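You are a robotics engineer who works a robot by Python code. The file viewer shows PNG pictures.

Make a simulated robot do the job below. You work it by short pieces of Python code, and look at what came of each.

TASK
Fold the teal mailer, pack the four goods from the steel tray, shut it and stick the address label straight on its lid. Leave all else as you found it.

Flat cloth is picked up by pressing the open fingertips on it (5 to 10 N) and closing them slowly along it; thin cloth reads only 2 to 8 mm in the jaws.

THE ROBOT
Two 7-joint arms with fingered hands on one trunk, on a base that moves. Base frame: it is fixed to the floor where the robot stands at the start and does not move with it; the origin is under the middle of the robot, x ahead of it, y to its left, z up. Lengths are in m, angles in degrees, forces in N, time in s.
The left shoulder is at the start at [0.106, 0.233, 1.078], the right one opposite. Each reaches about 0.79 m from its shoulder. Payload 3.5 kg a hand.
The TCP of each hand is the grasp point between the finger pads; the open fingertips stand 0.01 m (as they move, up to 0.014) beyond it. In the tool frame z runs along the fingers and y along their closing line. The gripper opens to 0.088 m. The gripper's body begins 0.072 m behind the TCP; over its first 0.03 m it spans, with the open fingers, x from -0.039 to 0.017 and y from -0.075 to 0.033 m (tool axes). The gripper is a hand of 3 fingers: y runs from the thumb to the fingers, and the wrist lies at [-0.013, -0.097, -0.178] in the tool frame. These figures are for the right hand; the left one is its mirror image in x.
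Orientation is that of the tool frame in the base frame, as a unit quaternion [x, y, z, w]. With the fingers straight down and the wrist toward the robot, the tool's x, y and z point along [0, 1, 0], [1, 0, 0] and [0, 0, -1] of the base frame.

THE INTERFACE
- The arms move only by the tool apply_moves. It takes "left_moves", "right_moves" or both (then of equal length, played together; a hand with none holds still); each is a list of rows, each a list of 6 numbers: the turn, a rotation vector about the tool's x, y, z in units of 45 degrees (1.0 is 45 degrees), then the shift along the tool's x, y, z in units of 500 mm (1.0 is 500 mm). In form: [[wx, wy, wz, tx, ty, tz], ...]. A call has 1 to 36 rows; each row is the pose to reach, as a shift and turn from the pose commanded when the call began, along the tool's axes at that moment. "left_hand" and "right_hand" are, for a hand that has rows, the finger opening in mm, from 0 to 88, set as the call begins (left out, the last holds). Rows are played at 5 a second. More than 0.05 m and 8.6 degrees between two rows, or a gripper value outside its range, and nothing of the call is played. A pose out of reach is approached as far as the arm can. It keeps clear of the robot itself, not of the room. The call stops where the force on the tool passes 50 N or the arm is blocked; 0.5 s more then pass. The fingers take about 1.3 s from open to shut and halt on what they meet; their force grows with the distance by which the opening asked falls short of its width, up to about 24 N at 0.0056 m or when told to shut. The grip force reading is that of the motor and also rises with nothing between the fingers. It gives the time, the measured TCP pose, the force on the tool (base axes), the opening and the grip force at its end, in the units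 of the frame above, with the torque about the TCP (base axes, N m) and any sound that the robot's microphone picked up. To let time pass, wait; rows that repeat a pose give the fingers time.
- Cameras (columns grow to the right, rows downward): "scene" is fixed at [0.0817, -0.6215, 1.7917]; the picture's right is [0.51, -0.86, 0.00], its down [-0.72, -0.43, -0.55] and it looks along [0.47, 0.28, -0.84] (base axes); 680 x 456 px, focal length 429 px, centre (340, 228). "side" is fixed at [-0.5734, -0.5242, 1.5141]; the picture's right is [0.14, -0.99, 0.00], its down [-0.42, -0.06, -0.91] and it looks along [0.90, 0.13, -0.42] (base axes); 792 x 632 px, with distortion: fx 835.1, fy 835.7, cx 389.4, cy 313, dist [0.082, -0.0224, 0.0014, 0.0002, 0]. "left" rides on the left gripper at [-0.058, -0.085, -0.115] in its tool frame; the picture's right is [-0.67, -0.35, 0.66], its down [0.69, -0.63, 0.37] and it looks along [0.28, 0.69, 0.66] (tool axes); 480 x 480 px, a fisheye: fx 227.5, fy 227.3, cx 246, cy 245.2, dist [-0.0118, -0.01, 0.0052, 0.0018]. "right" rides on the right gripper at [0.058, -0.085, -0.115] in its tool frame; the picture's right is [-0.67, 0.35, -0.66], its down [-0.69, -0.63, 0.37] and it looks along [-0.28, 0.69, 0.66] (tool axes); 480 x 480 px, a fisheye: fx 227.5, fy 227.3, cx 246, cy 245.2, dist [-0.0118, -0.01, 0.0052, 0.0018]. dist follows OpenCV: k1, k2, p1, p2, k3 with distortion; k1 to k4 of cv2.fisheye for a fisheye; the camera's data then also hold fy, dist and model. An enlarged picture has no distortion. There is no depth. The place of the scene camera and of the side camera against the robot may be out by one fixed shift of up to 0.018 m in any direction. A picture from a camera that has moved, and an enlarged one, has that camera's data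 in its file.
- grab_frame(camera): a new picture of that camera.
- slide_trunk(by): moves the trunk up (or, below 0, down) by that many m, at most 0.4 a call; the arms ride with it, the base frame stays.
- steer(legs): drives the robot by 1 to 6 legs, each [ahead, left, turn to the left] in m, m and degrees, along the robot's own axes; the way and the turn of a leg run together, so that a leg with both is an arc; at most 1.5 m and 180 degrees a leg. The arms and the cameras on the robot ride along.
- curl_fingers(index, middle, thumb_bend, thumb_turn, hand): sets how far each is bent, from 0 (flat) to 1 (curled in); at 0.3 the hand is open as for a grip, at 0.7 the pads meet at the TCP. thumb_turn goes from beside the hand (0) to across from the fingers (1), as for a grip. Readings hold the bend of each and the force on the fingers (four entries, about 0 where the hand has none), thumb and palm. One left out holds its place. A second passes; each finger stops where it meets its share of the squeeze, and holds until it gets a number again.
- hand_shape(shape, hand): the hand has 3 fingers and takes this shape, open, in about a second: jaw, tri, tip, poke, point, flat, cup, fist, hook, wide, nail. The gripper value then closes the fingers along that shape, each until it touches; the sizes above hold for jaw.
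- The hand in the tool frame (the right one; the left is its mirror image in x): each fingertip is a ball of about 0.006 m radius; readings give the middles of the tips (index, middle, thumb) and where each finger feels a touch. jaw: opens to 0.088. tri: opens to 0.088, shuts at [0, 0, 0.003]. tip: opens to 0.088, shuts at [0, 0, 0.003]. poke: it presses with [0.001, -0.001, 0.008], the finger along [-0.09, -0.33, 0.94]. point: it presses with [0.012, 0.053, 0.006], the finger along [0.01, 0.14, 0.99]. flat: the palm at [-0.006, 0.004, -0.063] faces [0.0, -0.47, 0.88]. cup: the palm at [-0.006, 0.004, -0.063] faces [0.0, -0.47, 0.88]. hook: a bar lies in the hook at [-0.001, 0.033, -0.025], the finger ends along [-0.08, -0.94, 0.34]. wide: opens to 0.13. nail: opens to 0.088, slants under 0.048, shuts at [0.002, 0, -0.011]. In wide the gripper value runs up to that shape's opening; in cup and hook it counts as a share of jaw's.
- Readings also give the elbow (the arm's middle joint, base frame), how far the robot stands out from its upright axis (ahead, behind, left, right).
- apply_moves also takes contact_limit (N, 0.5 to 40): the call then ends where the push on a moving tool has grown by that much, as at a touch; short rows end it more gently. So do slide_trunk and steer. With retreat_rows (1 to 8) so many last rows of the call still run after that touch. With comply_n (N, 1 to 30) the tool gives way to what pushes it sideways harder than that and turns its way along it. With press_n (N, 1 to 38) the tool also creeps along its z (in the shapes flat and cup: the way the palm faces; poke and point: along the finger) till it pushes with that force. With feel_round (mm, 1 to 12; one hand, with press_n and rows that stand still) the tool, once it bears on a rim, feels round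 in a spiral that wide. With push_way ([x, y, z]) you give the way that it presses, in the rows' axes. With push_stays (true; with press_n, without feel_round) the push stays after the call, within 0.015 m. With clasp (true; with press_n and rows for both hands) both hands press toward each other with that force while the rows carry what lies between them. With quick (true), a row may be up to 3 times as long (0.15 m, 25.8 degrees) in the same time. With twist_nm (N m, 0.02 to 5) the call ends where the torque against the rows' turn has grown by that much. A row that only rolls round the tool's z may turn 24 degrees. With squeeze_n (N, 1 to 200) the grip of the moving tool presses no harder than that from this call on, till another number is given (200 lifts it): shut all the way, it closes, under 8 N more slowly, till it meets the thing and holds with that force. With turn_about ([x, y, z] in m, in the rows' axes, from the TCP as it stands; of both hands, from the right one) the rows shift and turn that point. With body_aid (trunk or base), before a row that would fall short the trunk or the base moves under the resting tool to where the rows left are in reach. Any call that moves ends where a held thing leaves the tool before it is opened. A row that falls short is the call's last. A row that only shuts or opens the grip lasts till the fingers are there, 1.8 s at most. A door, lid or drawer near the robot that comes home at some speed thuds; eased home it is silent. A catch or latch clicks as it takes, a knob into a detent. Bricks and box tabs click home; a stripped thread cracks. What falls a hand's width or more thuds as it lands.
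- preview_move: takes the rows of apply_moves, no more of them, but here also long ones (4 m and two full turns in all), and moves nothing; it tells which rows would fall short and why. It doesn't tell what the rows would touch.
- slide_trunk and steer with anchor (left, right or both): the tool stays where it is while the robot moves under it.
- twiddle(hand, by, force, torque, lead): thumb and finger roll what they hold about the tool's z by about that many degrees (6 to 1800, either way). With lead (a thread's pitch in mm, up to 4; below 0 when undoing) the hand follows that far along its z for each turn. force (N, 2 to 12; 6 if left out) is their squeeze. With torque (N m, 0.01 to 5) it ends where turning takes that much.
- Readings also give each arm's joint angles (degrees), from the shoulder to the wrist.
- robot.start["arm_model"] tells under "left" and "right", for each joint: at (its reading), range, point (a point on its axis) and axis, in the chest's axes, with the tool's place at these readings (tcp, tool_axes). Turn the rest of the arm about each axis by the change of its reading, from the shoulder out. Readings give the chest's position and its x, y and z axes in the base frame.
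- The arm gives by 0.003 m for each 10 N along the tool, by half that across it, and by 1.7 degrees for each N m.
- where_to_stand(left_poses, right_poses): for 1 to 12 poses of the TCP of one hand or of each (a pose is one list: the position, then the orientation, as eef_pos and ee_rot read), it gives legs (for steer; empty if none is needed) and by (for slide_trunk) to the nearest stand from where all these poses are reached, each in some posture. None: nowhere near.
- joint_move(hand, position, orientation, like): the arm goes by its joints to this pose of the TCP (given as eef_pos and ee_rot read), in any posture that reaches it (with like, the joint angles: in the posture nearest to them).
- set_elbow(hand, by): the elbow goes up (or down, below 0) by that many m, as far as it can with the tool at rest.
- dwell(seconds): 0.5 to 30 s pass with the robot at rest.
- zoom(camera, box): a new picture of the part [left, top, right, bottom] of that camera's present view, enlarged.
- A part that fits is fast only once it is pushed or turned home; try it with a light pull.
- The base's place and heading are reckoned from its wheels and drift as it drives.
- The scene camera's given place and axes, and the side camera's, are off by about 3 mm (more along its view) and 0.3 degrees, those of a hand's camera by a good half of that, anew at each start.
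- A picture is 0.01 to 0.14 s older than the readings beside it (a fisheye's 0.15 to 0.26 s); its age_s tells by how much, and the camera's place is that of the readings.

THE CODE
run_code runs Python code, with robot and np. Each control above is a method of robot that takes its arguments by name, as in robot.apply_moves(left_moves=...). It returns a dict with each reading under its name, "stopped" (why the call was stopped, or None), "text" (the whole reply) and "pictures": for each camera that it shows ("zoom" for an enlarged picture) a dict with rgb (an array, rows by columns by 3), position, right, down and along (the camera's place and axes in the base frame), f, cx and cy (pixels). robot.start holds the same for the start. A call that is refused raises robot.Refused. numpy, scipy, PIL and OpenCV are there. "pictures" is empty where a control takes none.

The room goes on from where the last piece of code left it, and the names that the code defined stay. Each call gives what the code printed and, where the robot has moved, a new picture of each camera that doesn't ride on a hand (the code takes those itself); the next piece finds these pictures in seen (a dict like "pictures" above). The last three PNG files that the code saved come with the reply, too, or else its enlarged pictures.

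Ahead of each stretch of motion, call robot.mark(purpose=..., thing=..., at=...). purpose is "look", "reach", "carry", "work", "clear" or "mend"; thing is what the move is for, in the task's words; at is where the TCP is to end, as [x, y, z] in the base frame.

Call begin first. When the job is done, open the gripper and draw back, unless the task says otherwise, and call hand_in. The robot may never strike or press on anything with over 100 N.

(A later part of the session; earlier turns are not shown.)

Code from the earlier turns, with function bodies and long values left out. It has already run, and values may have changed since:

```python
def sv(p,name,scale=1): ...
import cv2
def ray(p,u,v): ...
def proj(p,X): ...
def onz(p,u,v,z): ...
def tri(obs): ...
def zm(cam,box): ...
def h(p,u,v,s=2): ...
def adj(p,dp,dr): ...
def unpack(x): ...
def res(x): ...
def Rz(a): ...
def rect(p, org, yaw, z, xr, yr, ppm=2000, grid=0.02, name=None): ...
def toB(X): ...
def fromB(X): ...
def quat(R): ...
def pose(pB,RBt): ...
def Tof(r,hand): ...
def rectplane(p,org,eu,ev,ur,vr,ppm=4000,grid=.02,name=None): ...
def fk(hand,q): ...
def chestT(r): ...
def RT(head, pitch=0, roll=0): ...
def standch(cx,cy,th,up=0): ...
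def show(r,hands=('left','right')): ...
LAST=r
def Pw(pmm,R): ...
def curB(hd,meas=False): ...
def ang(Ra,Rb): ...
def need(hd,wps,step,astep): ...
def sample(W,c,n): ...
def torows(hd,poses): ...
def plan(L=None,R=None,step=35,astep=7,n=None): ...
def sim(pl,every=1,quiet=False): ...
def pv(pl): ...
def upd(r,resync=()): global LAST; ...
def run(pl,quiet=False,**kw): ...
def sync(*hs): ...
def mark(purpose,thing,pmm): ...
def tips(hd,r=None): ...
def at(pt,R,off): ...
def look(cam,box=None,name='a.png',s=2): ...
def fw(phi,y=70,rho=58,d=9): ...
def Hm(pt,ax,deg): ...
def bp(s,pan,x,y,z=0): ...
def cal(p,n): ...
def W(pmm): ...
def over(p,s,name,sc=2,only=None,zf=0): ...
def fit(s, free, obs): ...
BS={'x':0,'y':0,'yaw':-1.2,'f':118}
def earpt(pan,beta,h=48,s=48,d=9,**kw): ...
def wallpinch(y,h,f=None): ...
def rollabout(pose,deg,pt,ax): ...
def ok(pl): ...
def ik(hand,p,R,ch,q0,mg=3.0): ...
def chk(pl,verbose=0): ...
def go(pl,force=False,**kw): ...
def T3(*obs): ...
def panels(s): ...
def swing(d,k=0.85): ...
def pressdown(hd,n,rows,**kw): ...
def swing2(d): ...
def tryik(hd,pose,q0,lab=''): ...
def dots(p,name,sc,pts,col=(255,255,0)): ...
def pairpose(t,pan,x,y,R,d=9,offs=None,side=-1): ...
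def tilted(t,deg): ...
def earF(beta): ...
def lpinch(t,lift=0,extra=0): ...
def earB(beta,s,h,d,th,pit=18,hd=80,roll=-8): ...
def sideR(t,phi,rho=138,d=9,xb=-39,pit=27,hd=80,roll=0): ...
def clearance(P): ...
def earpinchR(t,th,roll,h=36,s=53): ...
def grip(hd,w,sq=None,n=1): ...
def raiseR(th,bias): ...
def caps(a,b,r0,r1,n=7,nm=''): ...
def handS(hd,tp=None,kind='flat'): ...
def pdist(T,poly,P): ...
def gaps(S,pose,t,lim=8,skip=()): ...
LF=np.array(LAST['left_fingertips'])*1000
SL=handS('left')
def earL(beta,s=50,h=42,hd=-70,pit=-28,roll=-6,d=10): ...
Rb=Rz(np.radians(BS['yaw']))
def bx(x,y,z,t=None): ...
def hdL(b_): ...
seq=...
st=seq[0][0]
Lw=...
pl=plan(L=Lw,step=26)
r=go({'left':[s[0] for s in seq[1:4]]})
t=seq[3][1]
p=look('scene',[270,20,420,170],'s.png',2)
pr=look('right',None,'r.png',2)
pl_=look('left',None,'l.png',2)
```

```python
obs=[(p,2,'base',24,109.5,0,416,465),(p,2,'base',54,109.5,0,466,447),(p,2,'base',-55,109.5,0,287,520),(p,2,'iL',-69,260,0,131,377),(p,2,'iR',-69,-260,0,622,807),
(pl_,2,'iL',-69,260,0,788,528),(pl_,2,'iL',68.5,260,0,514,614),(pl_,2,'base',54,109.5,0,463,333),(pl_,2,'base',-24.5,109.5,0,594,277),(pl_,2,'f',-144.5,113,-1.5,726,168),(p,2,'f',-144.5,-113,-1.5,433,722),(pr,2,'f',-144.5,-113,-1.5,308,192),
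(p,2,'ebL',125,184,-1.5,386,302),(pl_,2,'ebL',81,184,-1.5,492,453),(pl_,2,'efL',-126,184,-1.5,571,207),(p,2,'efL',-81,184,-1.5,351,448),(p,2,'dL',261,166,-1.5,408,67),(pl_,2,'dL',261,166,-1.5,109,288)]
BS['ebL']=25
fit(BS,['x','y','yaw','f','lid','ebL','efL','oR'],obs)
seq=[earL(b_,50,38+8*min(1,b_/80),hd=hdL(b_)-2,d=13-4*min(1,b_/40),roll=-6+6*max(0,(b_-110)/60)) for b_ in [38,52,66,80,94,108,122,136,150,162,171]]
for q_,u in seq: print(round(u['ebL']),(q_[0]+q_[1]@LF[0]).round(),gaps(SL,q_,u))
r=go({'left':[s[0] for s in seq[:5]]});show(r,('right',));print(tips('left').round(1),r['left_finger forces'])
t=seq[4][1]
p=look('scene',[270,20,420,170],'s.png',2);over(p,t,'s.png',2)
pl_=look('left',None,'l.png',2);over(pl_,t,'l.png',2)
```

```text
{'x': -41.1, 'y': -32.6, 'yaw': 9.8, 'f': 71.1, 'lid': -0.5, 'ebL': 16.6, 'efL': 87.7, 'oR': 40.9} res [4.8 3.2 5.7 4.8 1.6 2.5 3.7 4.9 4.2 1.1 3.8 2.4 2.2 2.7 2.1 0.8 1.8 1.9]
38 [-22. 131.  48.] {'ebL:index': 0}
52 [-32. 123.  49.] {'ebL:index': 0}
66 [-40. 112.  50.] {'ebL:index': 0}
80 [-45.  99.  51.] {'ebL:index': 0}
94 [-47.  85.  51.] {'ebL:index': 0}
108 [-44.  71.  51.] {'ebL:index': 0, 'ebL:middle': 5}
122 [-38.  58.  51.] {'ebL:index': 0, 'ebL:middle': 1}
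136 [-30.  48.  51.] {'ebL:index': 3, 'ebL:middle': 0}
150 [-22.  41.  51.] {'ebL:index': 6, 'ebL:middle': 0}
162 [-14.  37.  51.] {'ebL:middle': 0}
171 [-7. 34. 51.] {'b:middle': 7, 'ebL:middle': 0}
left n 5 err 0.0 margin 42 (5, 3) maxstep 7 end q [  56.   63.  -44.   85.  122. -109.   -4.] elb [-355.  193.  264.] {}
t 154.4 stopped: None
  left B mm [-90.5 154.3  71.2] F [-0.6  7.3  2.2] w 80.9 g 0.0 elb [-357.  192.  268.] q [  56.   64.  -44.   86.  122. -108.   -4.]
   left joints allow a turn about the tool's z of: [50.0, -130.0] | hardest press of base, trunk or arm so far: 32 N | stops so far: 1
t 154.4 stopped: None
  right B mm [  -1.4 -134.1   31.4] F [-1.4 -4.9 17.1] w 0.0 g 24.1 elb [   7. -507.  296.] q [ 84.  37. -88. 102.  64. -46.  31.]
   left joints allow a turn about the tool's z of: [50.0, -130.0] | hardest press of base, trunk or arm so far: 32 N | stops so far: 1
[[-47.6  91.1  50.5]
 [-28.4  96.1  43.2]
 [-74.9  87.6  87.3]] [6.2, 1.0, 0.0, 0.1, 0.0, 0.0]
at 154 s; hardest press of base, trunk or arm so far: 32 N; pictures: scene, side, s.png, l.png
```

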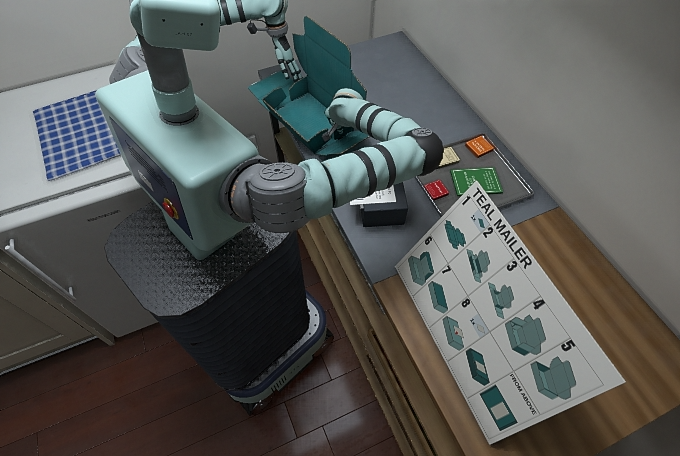

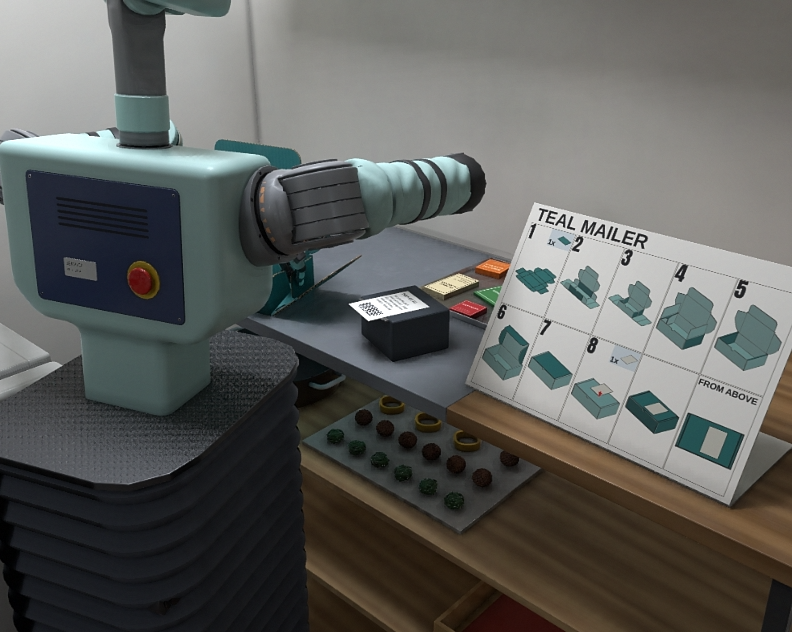

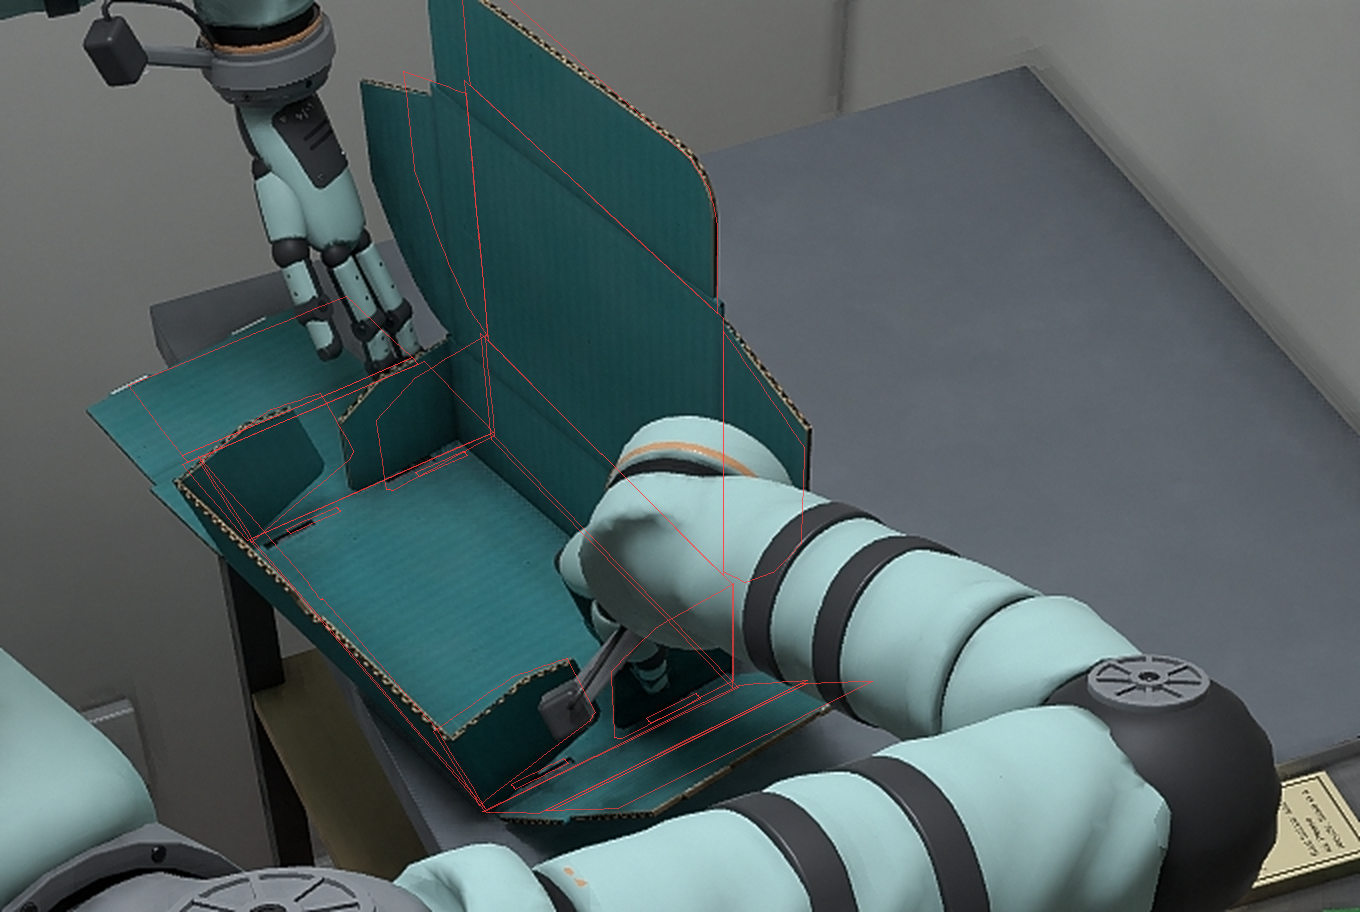

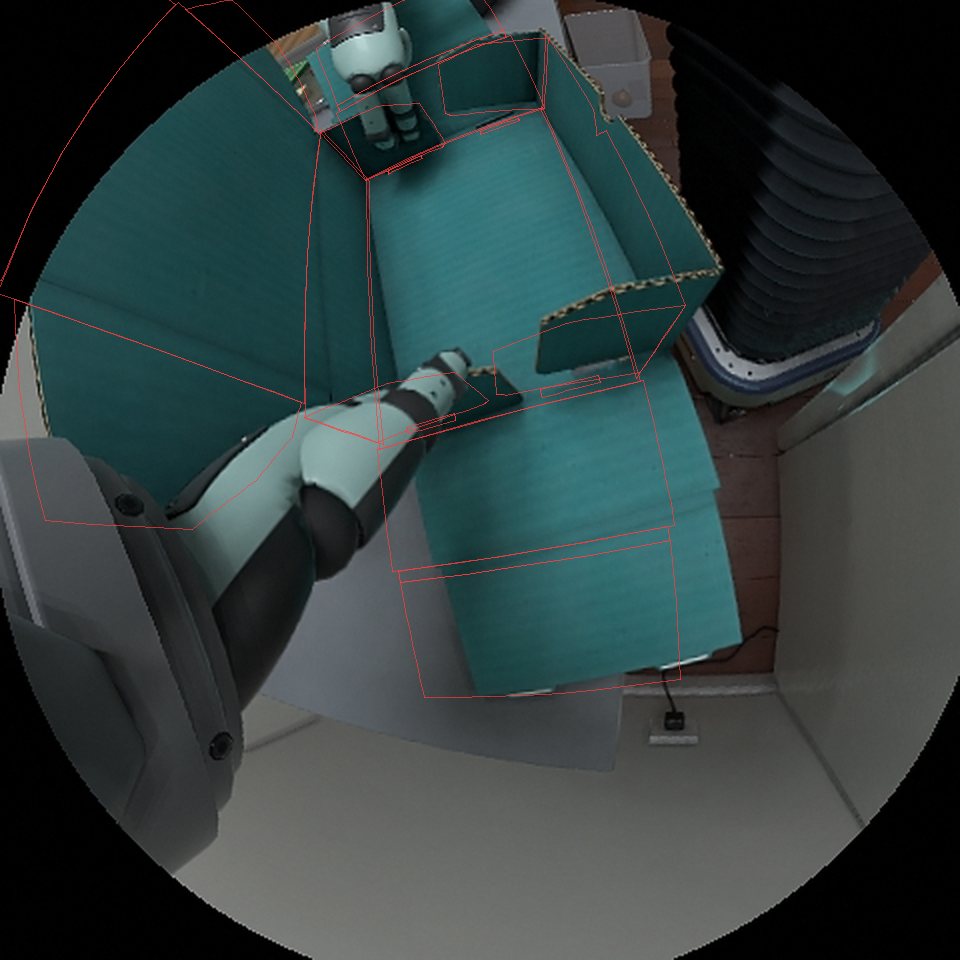

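```python
obs=[(p,2,'base',-55,109.5,0,265,547),(p,2,'base',-24.5,109.5,0,313,522),(p,2,'iL',-69,260,0,87,411),(p,2,'iR',-69,-260,0,655,815),(p,2,'oL',-76,186.5,0,150,490),
(pl_,2,'iL',-69,260,0,741,642),(pl_,2,'iL',68.5,260,0,478,698),(pl_,2,'f',-144.5,113,-1.5,722,269),(p,2,'f',-144.5,-113,-1.5,450,737),(p,2,'f',-144.5,113,-1.5,178,482),(pl_,2,'f',-144.5,-113,-1.5,543,34),
(p,2,'ebL',125,184,-1.5,340,422),(pl_,2,'ebL',81,184,-1.5,522,398),(pl_,2,'efL',-126,184,-1.5,542,322),(p,2,'efL',-126,184,-1.5,291,409),(p,2,'dL',261,166,-1.5,362,82),(p,2,'b',142.5,113,-1.5,448,338),(p,2,'lid',288.5,-105.5,-1.5,720,300)]
BS['ebL']=88
fit(BS,['x','y','yaw','f','b','lid','ebL','efL','oR'],obs)
over(p,BS,'s.png',2);over(pl_,BS,'l.png',2)
z=look('right',[250,130,350,230],'r.png',1.5)
```

```text
{'x': -48.2, 'y': -35.0, 'yaw': 15.1, 'f': 70.5, 'b': 90.7, 'lid': 1.3, 'ebL': 89.6, 'efL': 89.4, 'oR': 39.1} res [2.1 1.9 2.3 0.9 0.7 4.2 3.5 1.8 1.9 2.3 2.9 1.5 1.2 1.9 1.3 0.3 1.3 3.8]
at 154 s; hardest press of base, trunk or arm so far: 32 N; pictures: s.png, l.png, r.png
```

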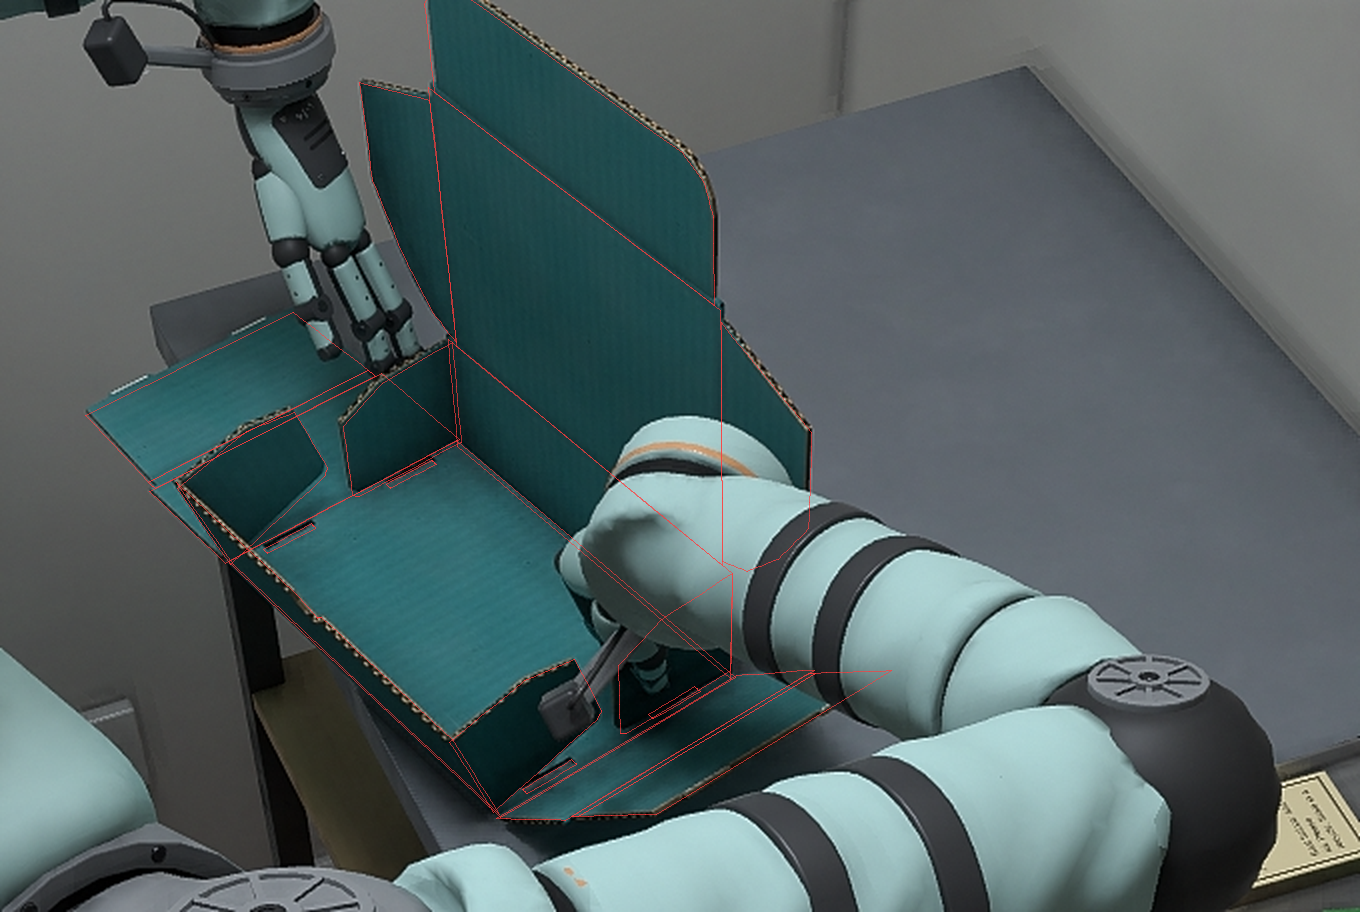

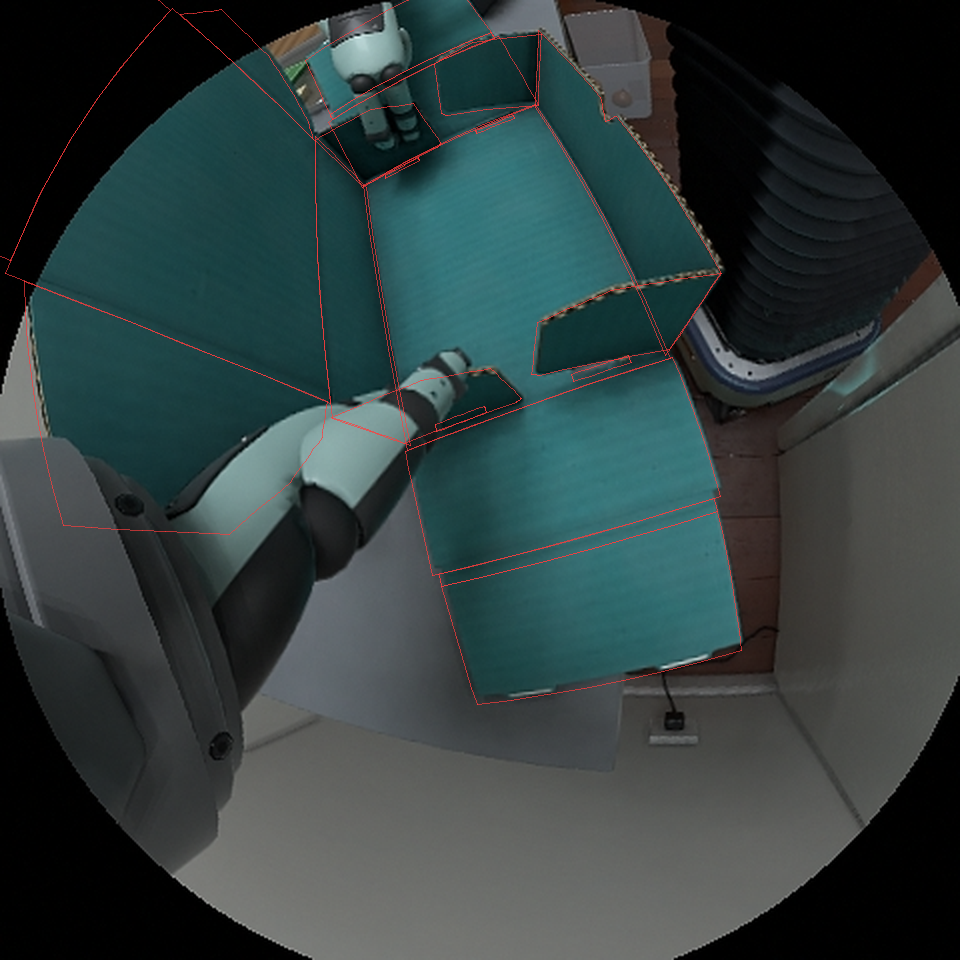

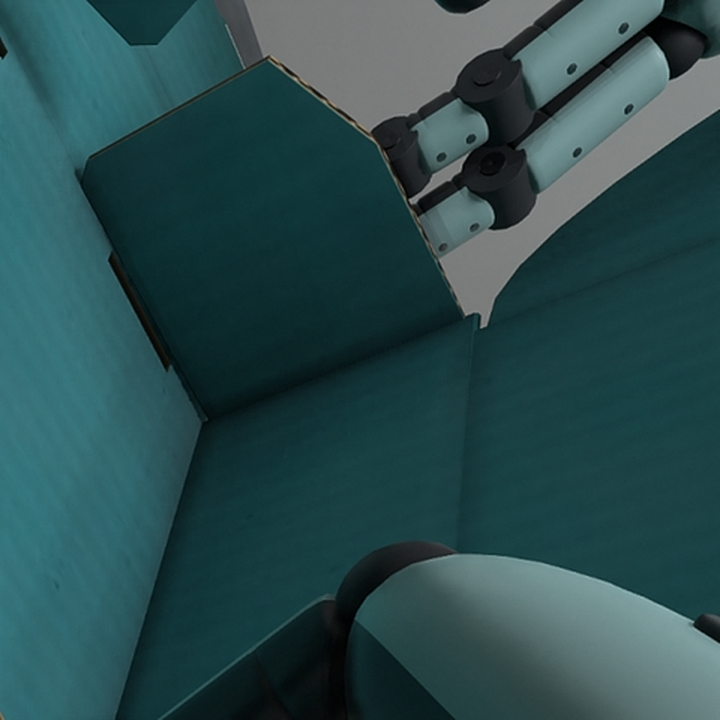

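```python
bs=[102,116,130,144,157,168]
seq=[earL(b_,48,46,hd=hdL(b_)-6,d=9,roll=-6+6*max(0,(b_-110)/60)) for b_ in bs]
for q_,u in seq: print(round(u['ebL']),(q_[0]+q_[1]@LF[0]).round(),gaps(SL,q_,u))
l0=curB('left');r0=curB('right')
Lr=[l0,l0]+[s[0] for s in seq]
Rr=[(r0[0]+[0.25*z_,0,z_],r0[1]) for z_ in [5,9.5,9.5,9.5,9.5,4,0,0]]
r=go({'left':Lr[:4],'right':Rr[:4]});print(tips('left').round(1),r['left_finger forces'])
t=seq[1][1]
p=look('scene',[270,20,420,170],'s.png',2);over(p,t,'s.png',2)
pl_=look('left',None,'l.png',2);over(pl_,t,'l.png',2)
```

```text
102 [-60.  74.  52.] {'ebL:index': 0, 'ebL:middle': 5}
116 [-54.  62.  52.] {'ebL:index': 0, 'ebL:middle': 2}
130 [-47.  52.  52.] {'ebL:index': 2, 'ebL:middle': 0}
144 [-40.  46.  52.] {'ebL:index': 6, 'ebL:middle': 0}
157 [-31.  41.  51.] {'ebL:middle': 0}
168 [-23.  38.  51.] {'ebL:middle': 0}
left n 4 err 0.0 margin 42 (5, 1) maxstep 6 end q [  55.   66.  -45.   94.  120. -106.    4.] elb [-366.  198.  266.] {}
right n 4 err 0.0 margin 42 (4, 1) maxstep 2 end q [ 85.  37. -88. 102.  67. -45.  29.] elb [   6. -505.  305.] {'card': 128}
  ! left off by 2.7 mm 0.3 deg
  ! right off by 8.8 mm 0.4 deg
t 155.7 stopped: None
  left B mm [-100.4  126.6   71. ] F [-0.1  1.2  0.8] w 0.0 g 0.1 elb [-368.  197.  269.] q [  55.   66.  -45.   95.  120. -105.    5.]
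  right B mm [   1.3 -133.8   34. ] F [ 0.5 -0.5  2.8] w 0.0 g 24.3 elb [   9. -505.  302.] q [ 84.  37. -88. 102.  66. -46.  30.]
   left joints allow a turn about the tool's z of: [60.0, -120.0] | right joints allow a turn about the tool's z of: [130.0, -240.0] | hardest press of base, trunk or arm so far: 32 N | stops so far: 1
[[-51.8  59.   51.8]
 [-35.8  71.4  42.3]
 [-81.1  60.7  86.8]] [0.1, 0.9, 0.1, 0.1, 0.0, 0.0]
at 156 s; hardest press of base, trunk or arm so far: 32 N; pictures: scene, side, s.png, l.png
```

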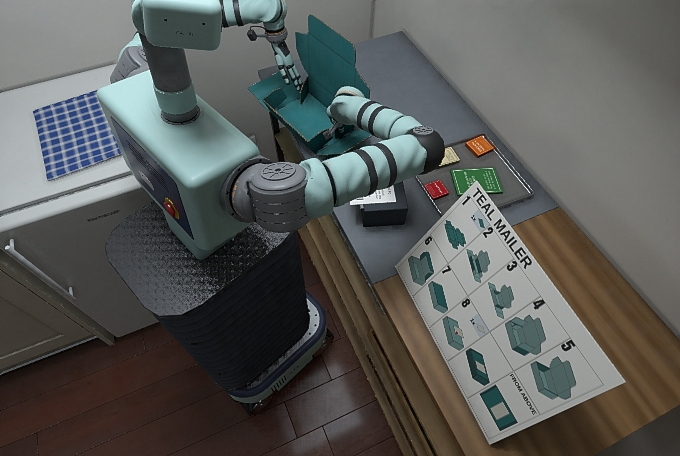

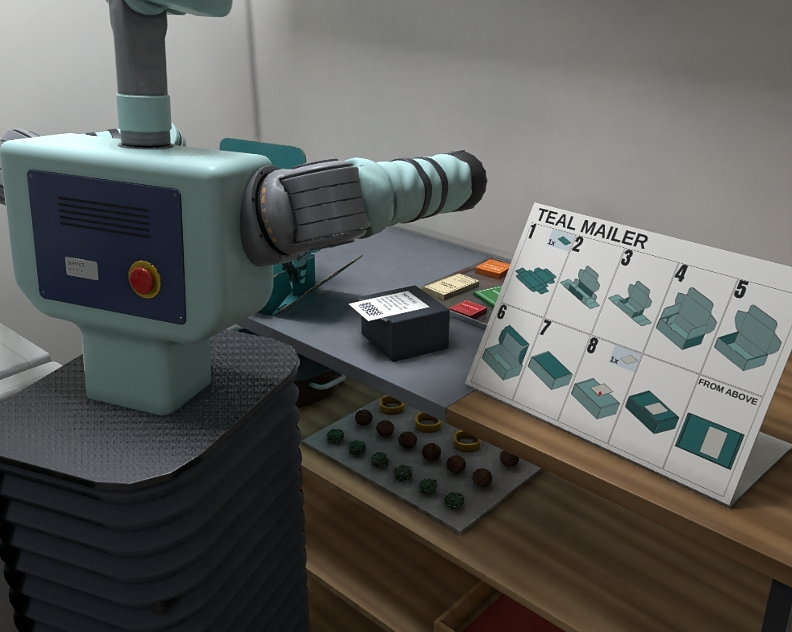

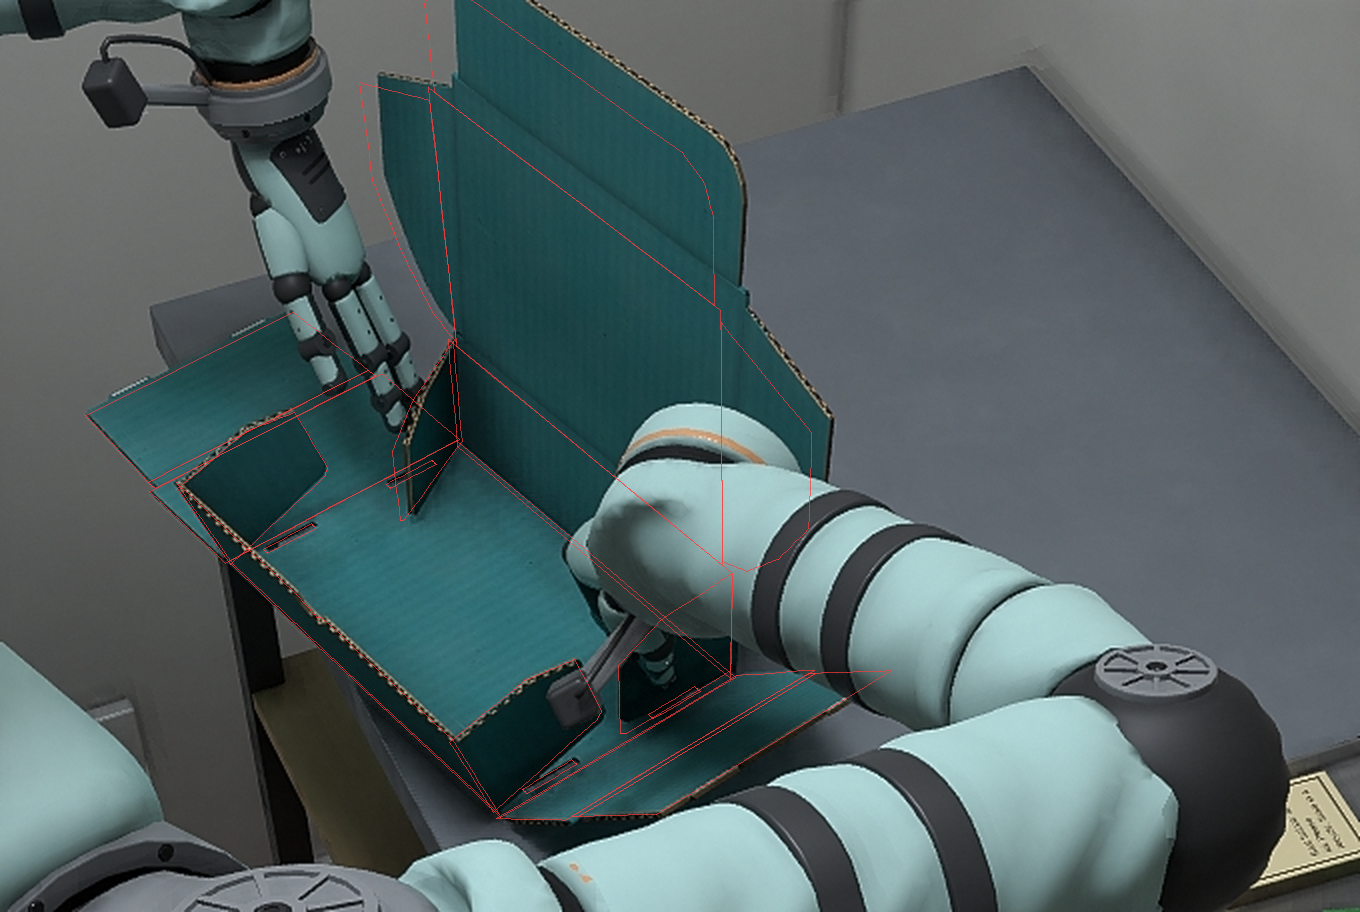

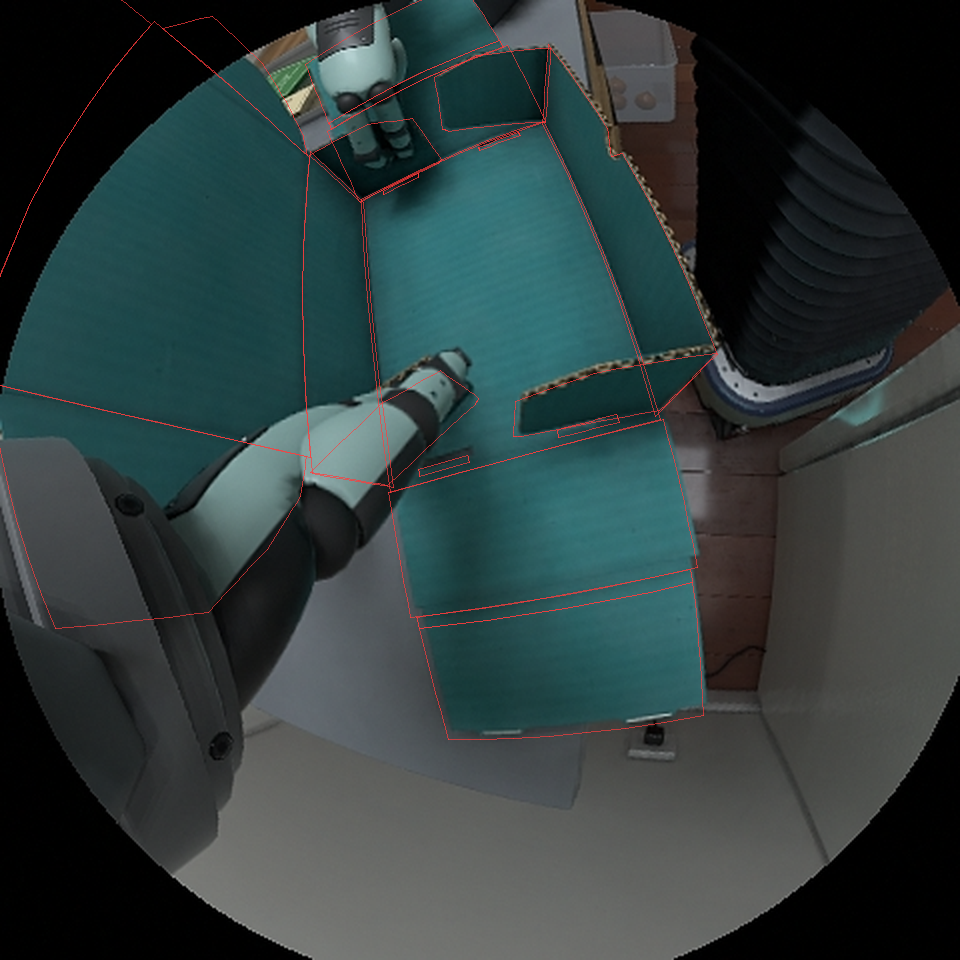

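```python
BS.update(b=90,lid=-1,y=-36)
bs=[130,144,157,168,172]
seq=[earL(b_,48,46,hd=hdL(b_)-6,d=9,roll=-6+6*max(0,(b_-110)/60)) for b_ in bs]
Rr=[(r0[0]+[0.25*z_,0,z_],r0[1]) for z_ in [8,5,3,3,3]]
r=go({'left':[s[0] for s in seq],'right':Rr});print(tips('left').round(1),r['left_finger forces'])
t=seq[-1][1]
p=look('scene',[270,20,420,170],'s.png',2);over(p,t,'s.png',2)
```

```text
left n 5 err 0.0 margin 46 (5, 0) maxstep 3 end q [  58.   62.  -47.   96.  112. -103.   14.] elb [-343.  189.  262.] {}
right n 5 err 0.0 margin 42 (4, 0) maxstep 1 end q [ 84.  37. -88. 102.  65. -46.  30.] elb [   7. -504.  299.] {'card': 126}
  ! right off by 5.0 mm 0.2 deg
t 157.3 stopped: None
  left B mm [-73.4  96.3  71.6] F [-1.   0.2 -1. ] w 80.7 g 0.0 elb [-343.  185.  263.] q [  58.   62.  -47.   97.  113. -103.   14.]
  right B mm [   0.4 -134.    32. ] F [ 0.5 -0.5 10.3] w 0.0 g 23.7 elb [   9. -505.  296.] q [ 84.  37. -88. 102.  64. -46.  31.]
   left joints allow a turn about the tool's z of: [70.0, -110.0] | right joints allow a turn about the tool's z of: [120.0, -240.0] | hardest press of base, trunk or arm so far: 32 N | stops so far: 1
[[-18.7  35.7  51.4]
 [ -2.   44.5  45.7]
 [-50.2  31.1  84.6]] [0.0, 0.7, 0.0, 0.1, 0.0, 0.1]
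at 157 s; hardest press of base, trunk or arm so far: 32 N; pictures: scene, side, s.png
```

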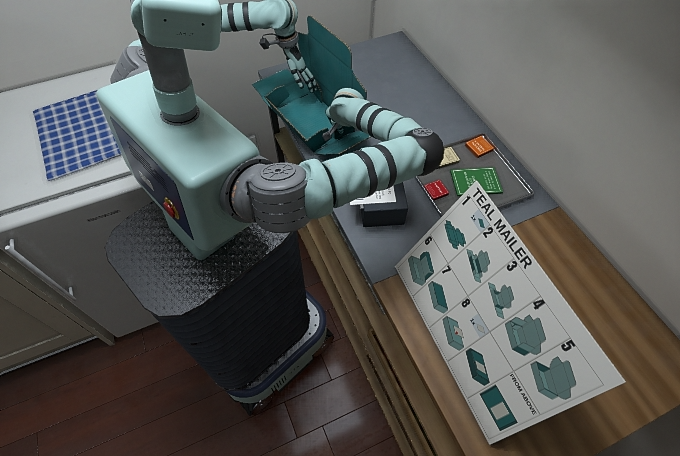

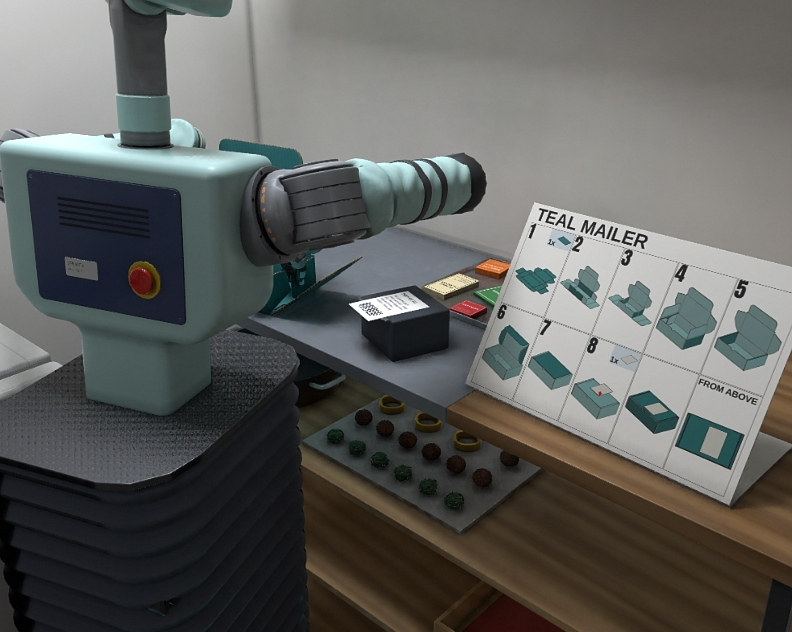

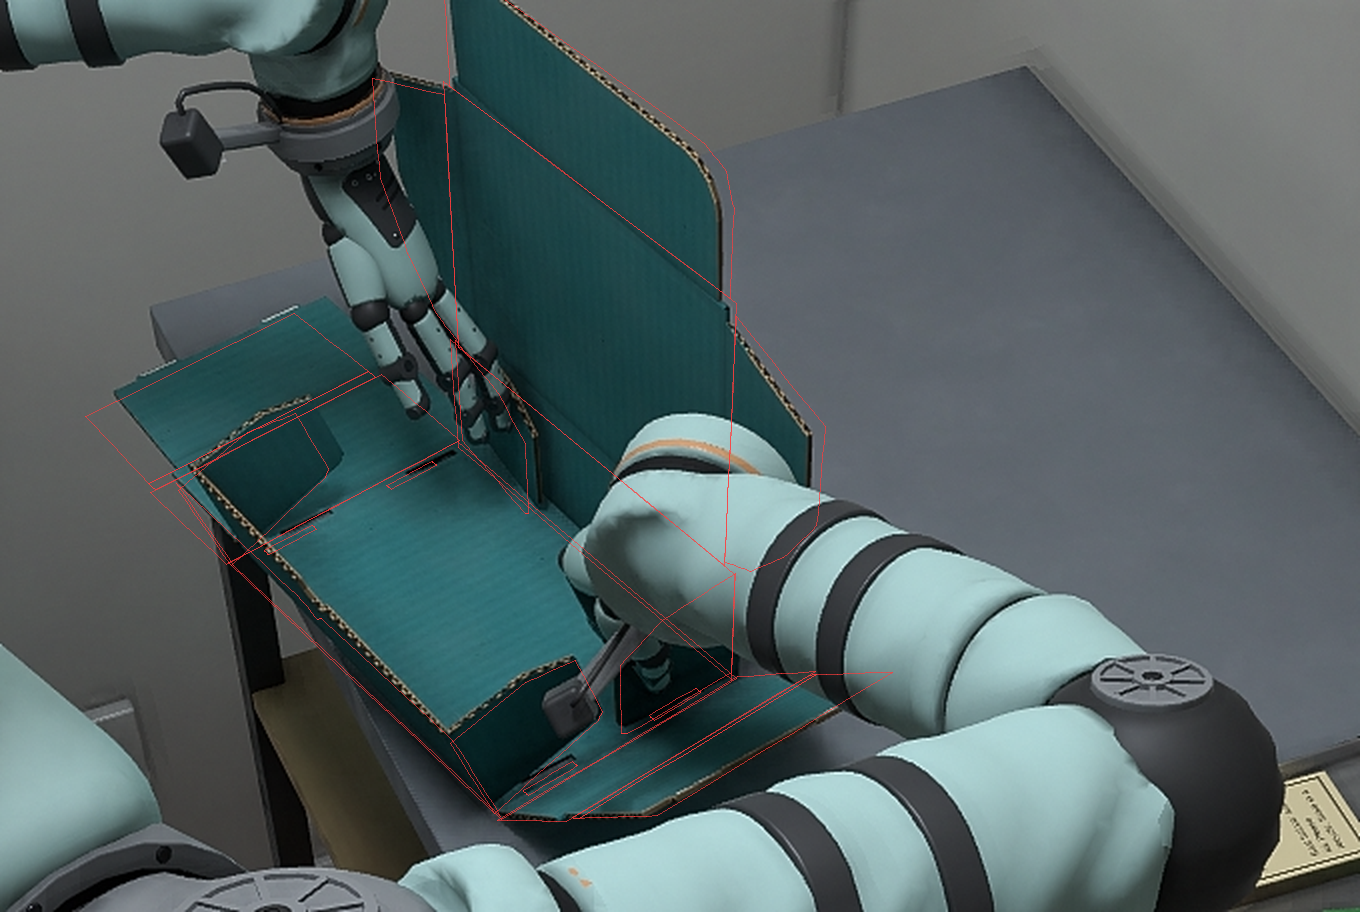

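```python
pl_=look('left',None,'l.png',2);pr=look('right',None,'r.png',2)
obs=[(p,2,'base',-55,109.5,0,283,533),(p,2,'base',-24.5,109.5,0,331,511),(p,2,'base',24,109.5,0,405,474),(p,2,'base',54,109.5,0,455,451),(p,2,'iL',-69,260,0,114,391),(p,2,'iL',68.5,260,0,326,296),(p,2,'iR',-69,-260,0,645,817),
(p,2,'f',-144.5,-113,-1.5,447,731),(p,2,'f',-144.5,113,-1.5,195,468),(p,2,'ebL',125,184,-1.5,537,435),(p,2,'ebL',81,184,-1.5,541,502),(p,2,'efL',-126,184,-1.5,310,398),(p,2,'lid',288.5,-105.5,-1.5,722,300)]
BS['ebL']=163
fit(BS,['x','y','yaw','f','lid','ebL','efL','oR'],obs)
over(pl_,BS,'l.png',2);over(pr,BS,'r.png',2)
CVL=(LF[0]+LF[1])/2-17*np.array([0,.87,.49])+7*np.array([0,-.49,.87])
print(CVL)
def Vpose(x,z,hd=-72,pit=8,roll=8,y=113): return at(bx(x,y,z),RT(BS['yaw']+hd,pit,roll),CVL)
for a in [(-4,56,-72,8,0),(-4,56,-72,8,10),(-4,56,-78,8,14),(-4,56,-78,14,14)]:
    q_=Vpose(*a);u=dict(BS,f=90,b=90,ebL=90,efL=90)
    Rb=Rz(np.radians(-BS['yaw']))
    print(a,[(Rb@(q_[0]+q_[1]@f_-bx(0,0,0))).round() for f_ in LF],gaps(SL,q_,u));tryik('left',q_,LAST['left_joint angles'])
```

```text
{'x': -40.4, 'y': -29.8, 'yaw': 12.3, 'f': 70.3, 'lid': 3.3, 'ebL': 171.4, 'efL': 90.1, 'oR': 37.5} res [0.6 0.5 1.7 0.3 1.3 0.9 0.9 1.5 3.4 0.3 0.5 1.6 3.6]
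[ -0.45  64.08 -17.39]
(-4, 56, -72, 8, 0) [array([-8., 95., 60.]), array([11., 96., 53.]), array([-49., 123.,  74.])] {'efL:index': 2, 'efL:middle': 6, 'efL:thumb': 5, 'ebL:middle': 0}
 err 0 0 [ 30.  60. -19.  85. 131. -90. -44.] elb [-430.  186.  191.] wr [-149.  243.  192.] d 473 {}
(-4, 56, -72, 8, 10) [array([-8., 95., 58.]), array([12., 97., 54.]), array([-51., 121.,  67.])] {'efL:index': 0, 'efL:middle': 7, 'efL:thumb': 1, 'ebL:middle': 2}
 err 0 0 [ 23.  60. -14.  92. 123. -81. -50.] elb [-456.  183.  182.] wr [-173.  229.  192.] d 449 {}
(-4, 56, -78, 8, 14) [array([-9., 95., 58.]), array([10., 95., 55.]), array([-51., 126.,  64.])] {'efL:index': -1, 'efL:middle': 7, 'efL:thumb': 5, 'ebL:middle': 3}
 err 0 0 [ 23.  54.  -8.  90. 122. -89. -54.] elb [-445.  170.  162.] wr [-167.  234.  191.] d 457 {}
(-4, 56, -78, 14, 14) [array([-10.,  95.,  59.]), array([10., 95., 57.]), array([-51., 126.,  61.])] {'efL:index': -1, 'efL:middle': 7, 'efL:thumb': 6, 'ebL:middle': 3}
 err 0 0 [ 23.  54.  -9.  86. 128. -86. -60.] elb [-449.  169.  159.] wr [-172.  246.  171.] d 468 {}
at 157 s; hardest press of base, trunk or arm so far: 32 N; pictures: l.png, r.png
```

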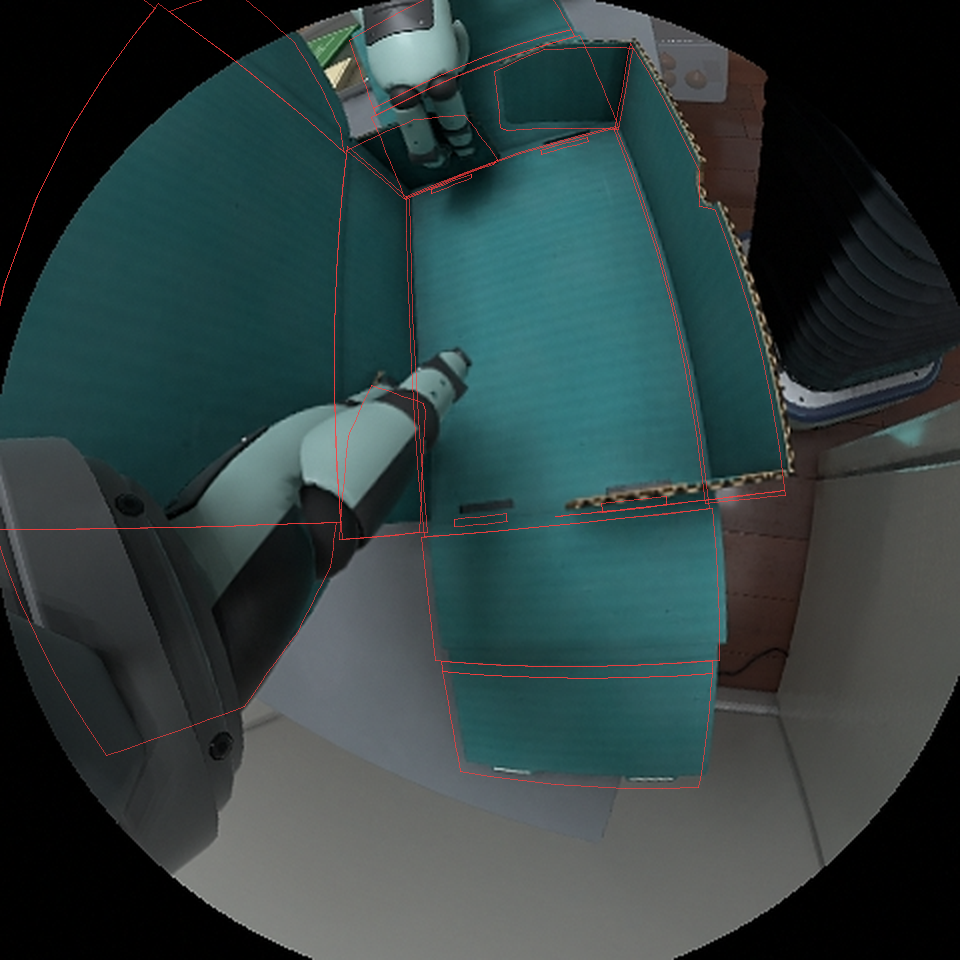

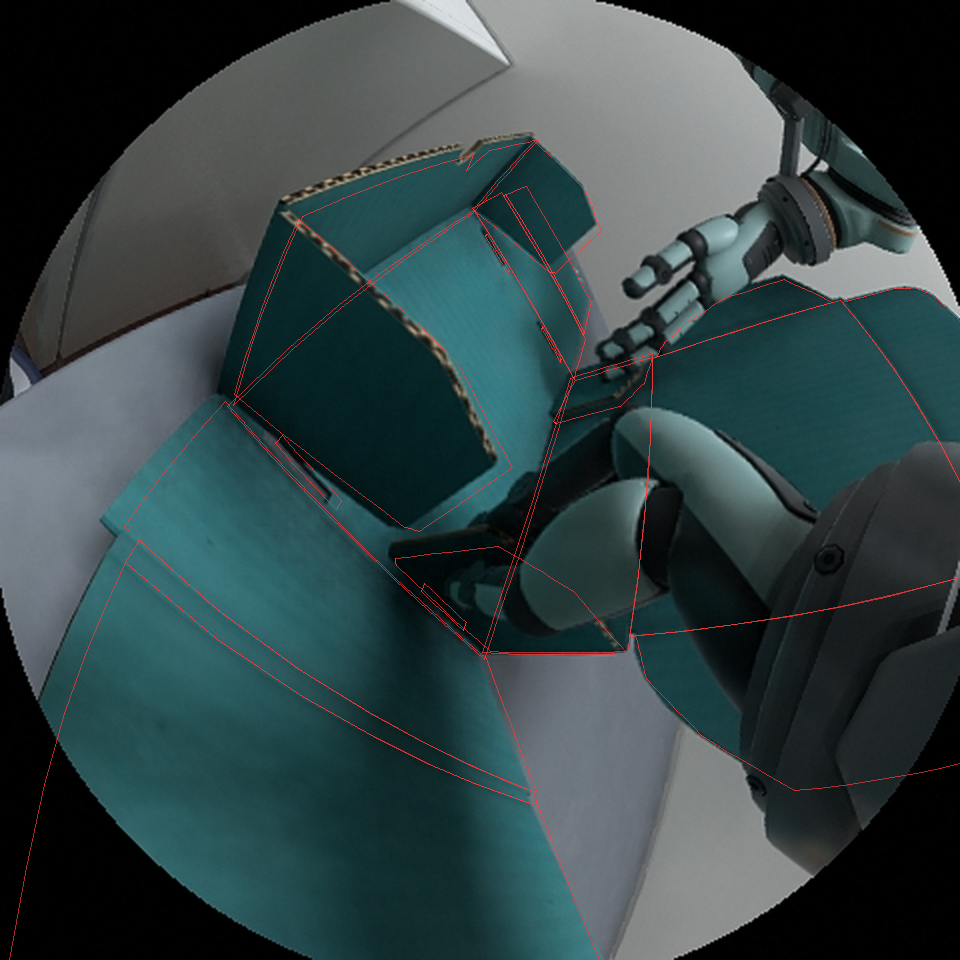

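```python
BS.update(x=-42,y=-33.3,yaw=12.5,lid=0,b=90)
IDX=LF[0]-17*np.array([0,.87,.49])
def Vf(f,up=0,hd=-78,pit=8,roll=4,h=62.3,s=65.1):
    u=dict(BS,f=f,efL=90);P=bp(u,'efL',-74.5-h,113+s,-1.5)+[0,0,up]
    return at(P,RT(BS['yaw']+hd,pit,roll),IDX),u
l0=curB('left');i0=l0[0]+l0[1]@LF[0]
pre=Vf(70.3,14)[0]
Lw=[at(i0+Rz(np.radians(BS['yaw']))@[-22,8,6],l0[1],LF[0]),at(bx(12,88,72),RT(BS['yaw']-66,-18,2),LF[0]),at(bx(-15,94,92),RT(BS['yaw']-74,-2,3),LF[0]),pre]
pl=plan(L=Lw,step=22);n=len(pl['left'])
pl['right']=[(r0[0]+[0.25*z_,0,z_],r0[1]) for z_ in ([6]+[9.5]*(n-1))]
for q_ in pl['left']: print((q_[0]+q_[1]@LF[0]).round(),gaps(SL,q_,dict(BS,ebL=90),skip=('ebL',)))
mark('reach','teal mailer: both left ears, to hold the walls upright',pre[0])
r=go(pl)
BS['ebL']=88
p=look('scene',[270,20,420,170],'s.png',2);over(p,BS,'s.png',2)
pl_=look('left',None,'l.png',2);over(pl_,BS,'l.png',2)
pr=look('right',[230,70,370,210],'r.png',2);over(pr,BS,'r.png',2);dots(pr,'r.png',2,tips('left'))
```

```text
[-40.  39.  57.] {}
[-45.  44.  62.] {}
[-47.  50.  68.] {}
[-52.  55.  74.] {}
[-62.  54.  82.] {}
[-73.  55.  89.] {}
[-83.  55.  91.] {}
[-93.  55.  90.] {}
left n 8 err 0.0 margin 28 (5, 7) maxstep 11 end q [ 28.  65. -17.  91. 136. -91. -47.] elb [-448.  194.  209.] {}
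right n 8 err 0.0 margin 42 (4, 1) maxstep 2 end q [ 85.  37. -88. 102.  67. -46.  29.] elb [   7. -505.  304.] {'card': 127}
  ! right off by 8.6 mm 0.3 deg
t 160.1 stopped: None
  left B mm [-115.3  131.3   60.4] F [-0.2 -0.5  0.1] w 80.7 g 0.1 elb [-450.  200.  217.] q [ 28.  67. -19.  92. 137. -88. -48.]
  right B mm [   1.8 -133.    34.2] F [ 0.9 -1.   3. ] w 0.0 g 23.6 elb [   9. -508.  297.] q [ 84.  37. -88. 102.  66. -46.  30.]
   left joints allow a turn about the tool's z of: [200.0, -150.0] | right joints allow a turn about the tool's z of: [130.0, -240.0] | hardest press of base, trunk or arm so far: 32 N | stops so far: 1
at 160 s; hardest press of base, trunk or arm so far: 32 N; pictures: scene, side, s.png, l.png, r.png
```

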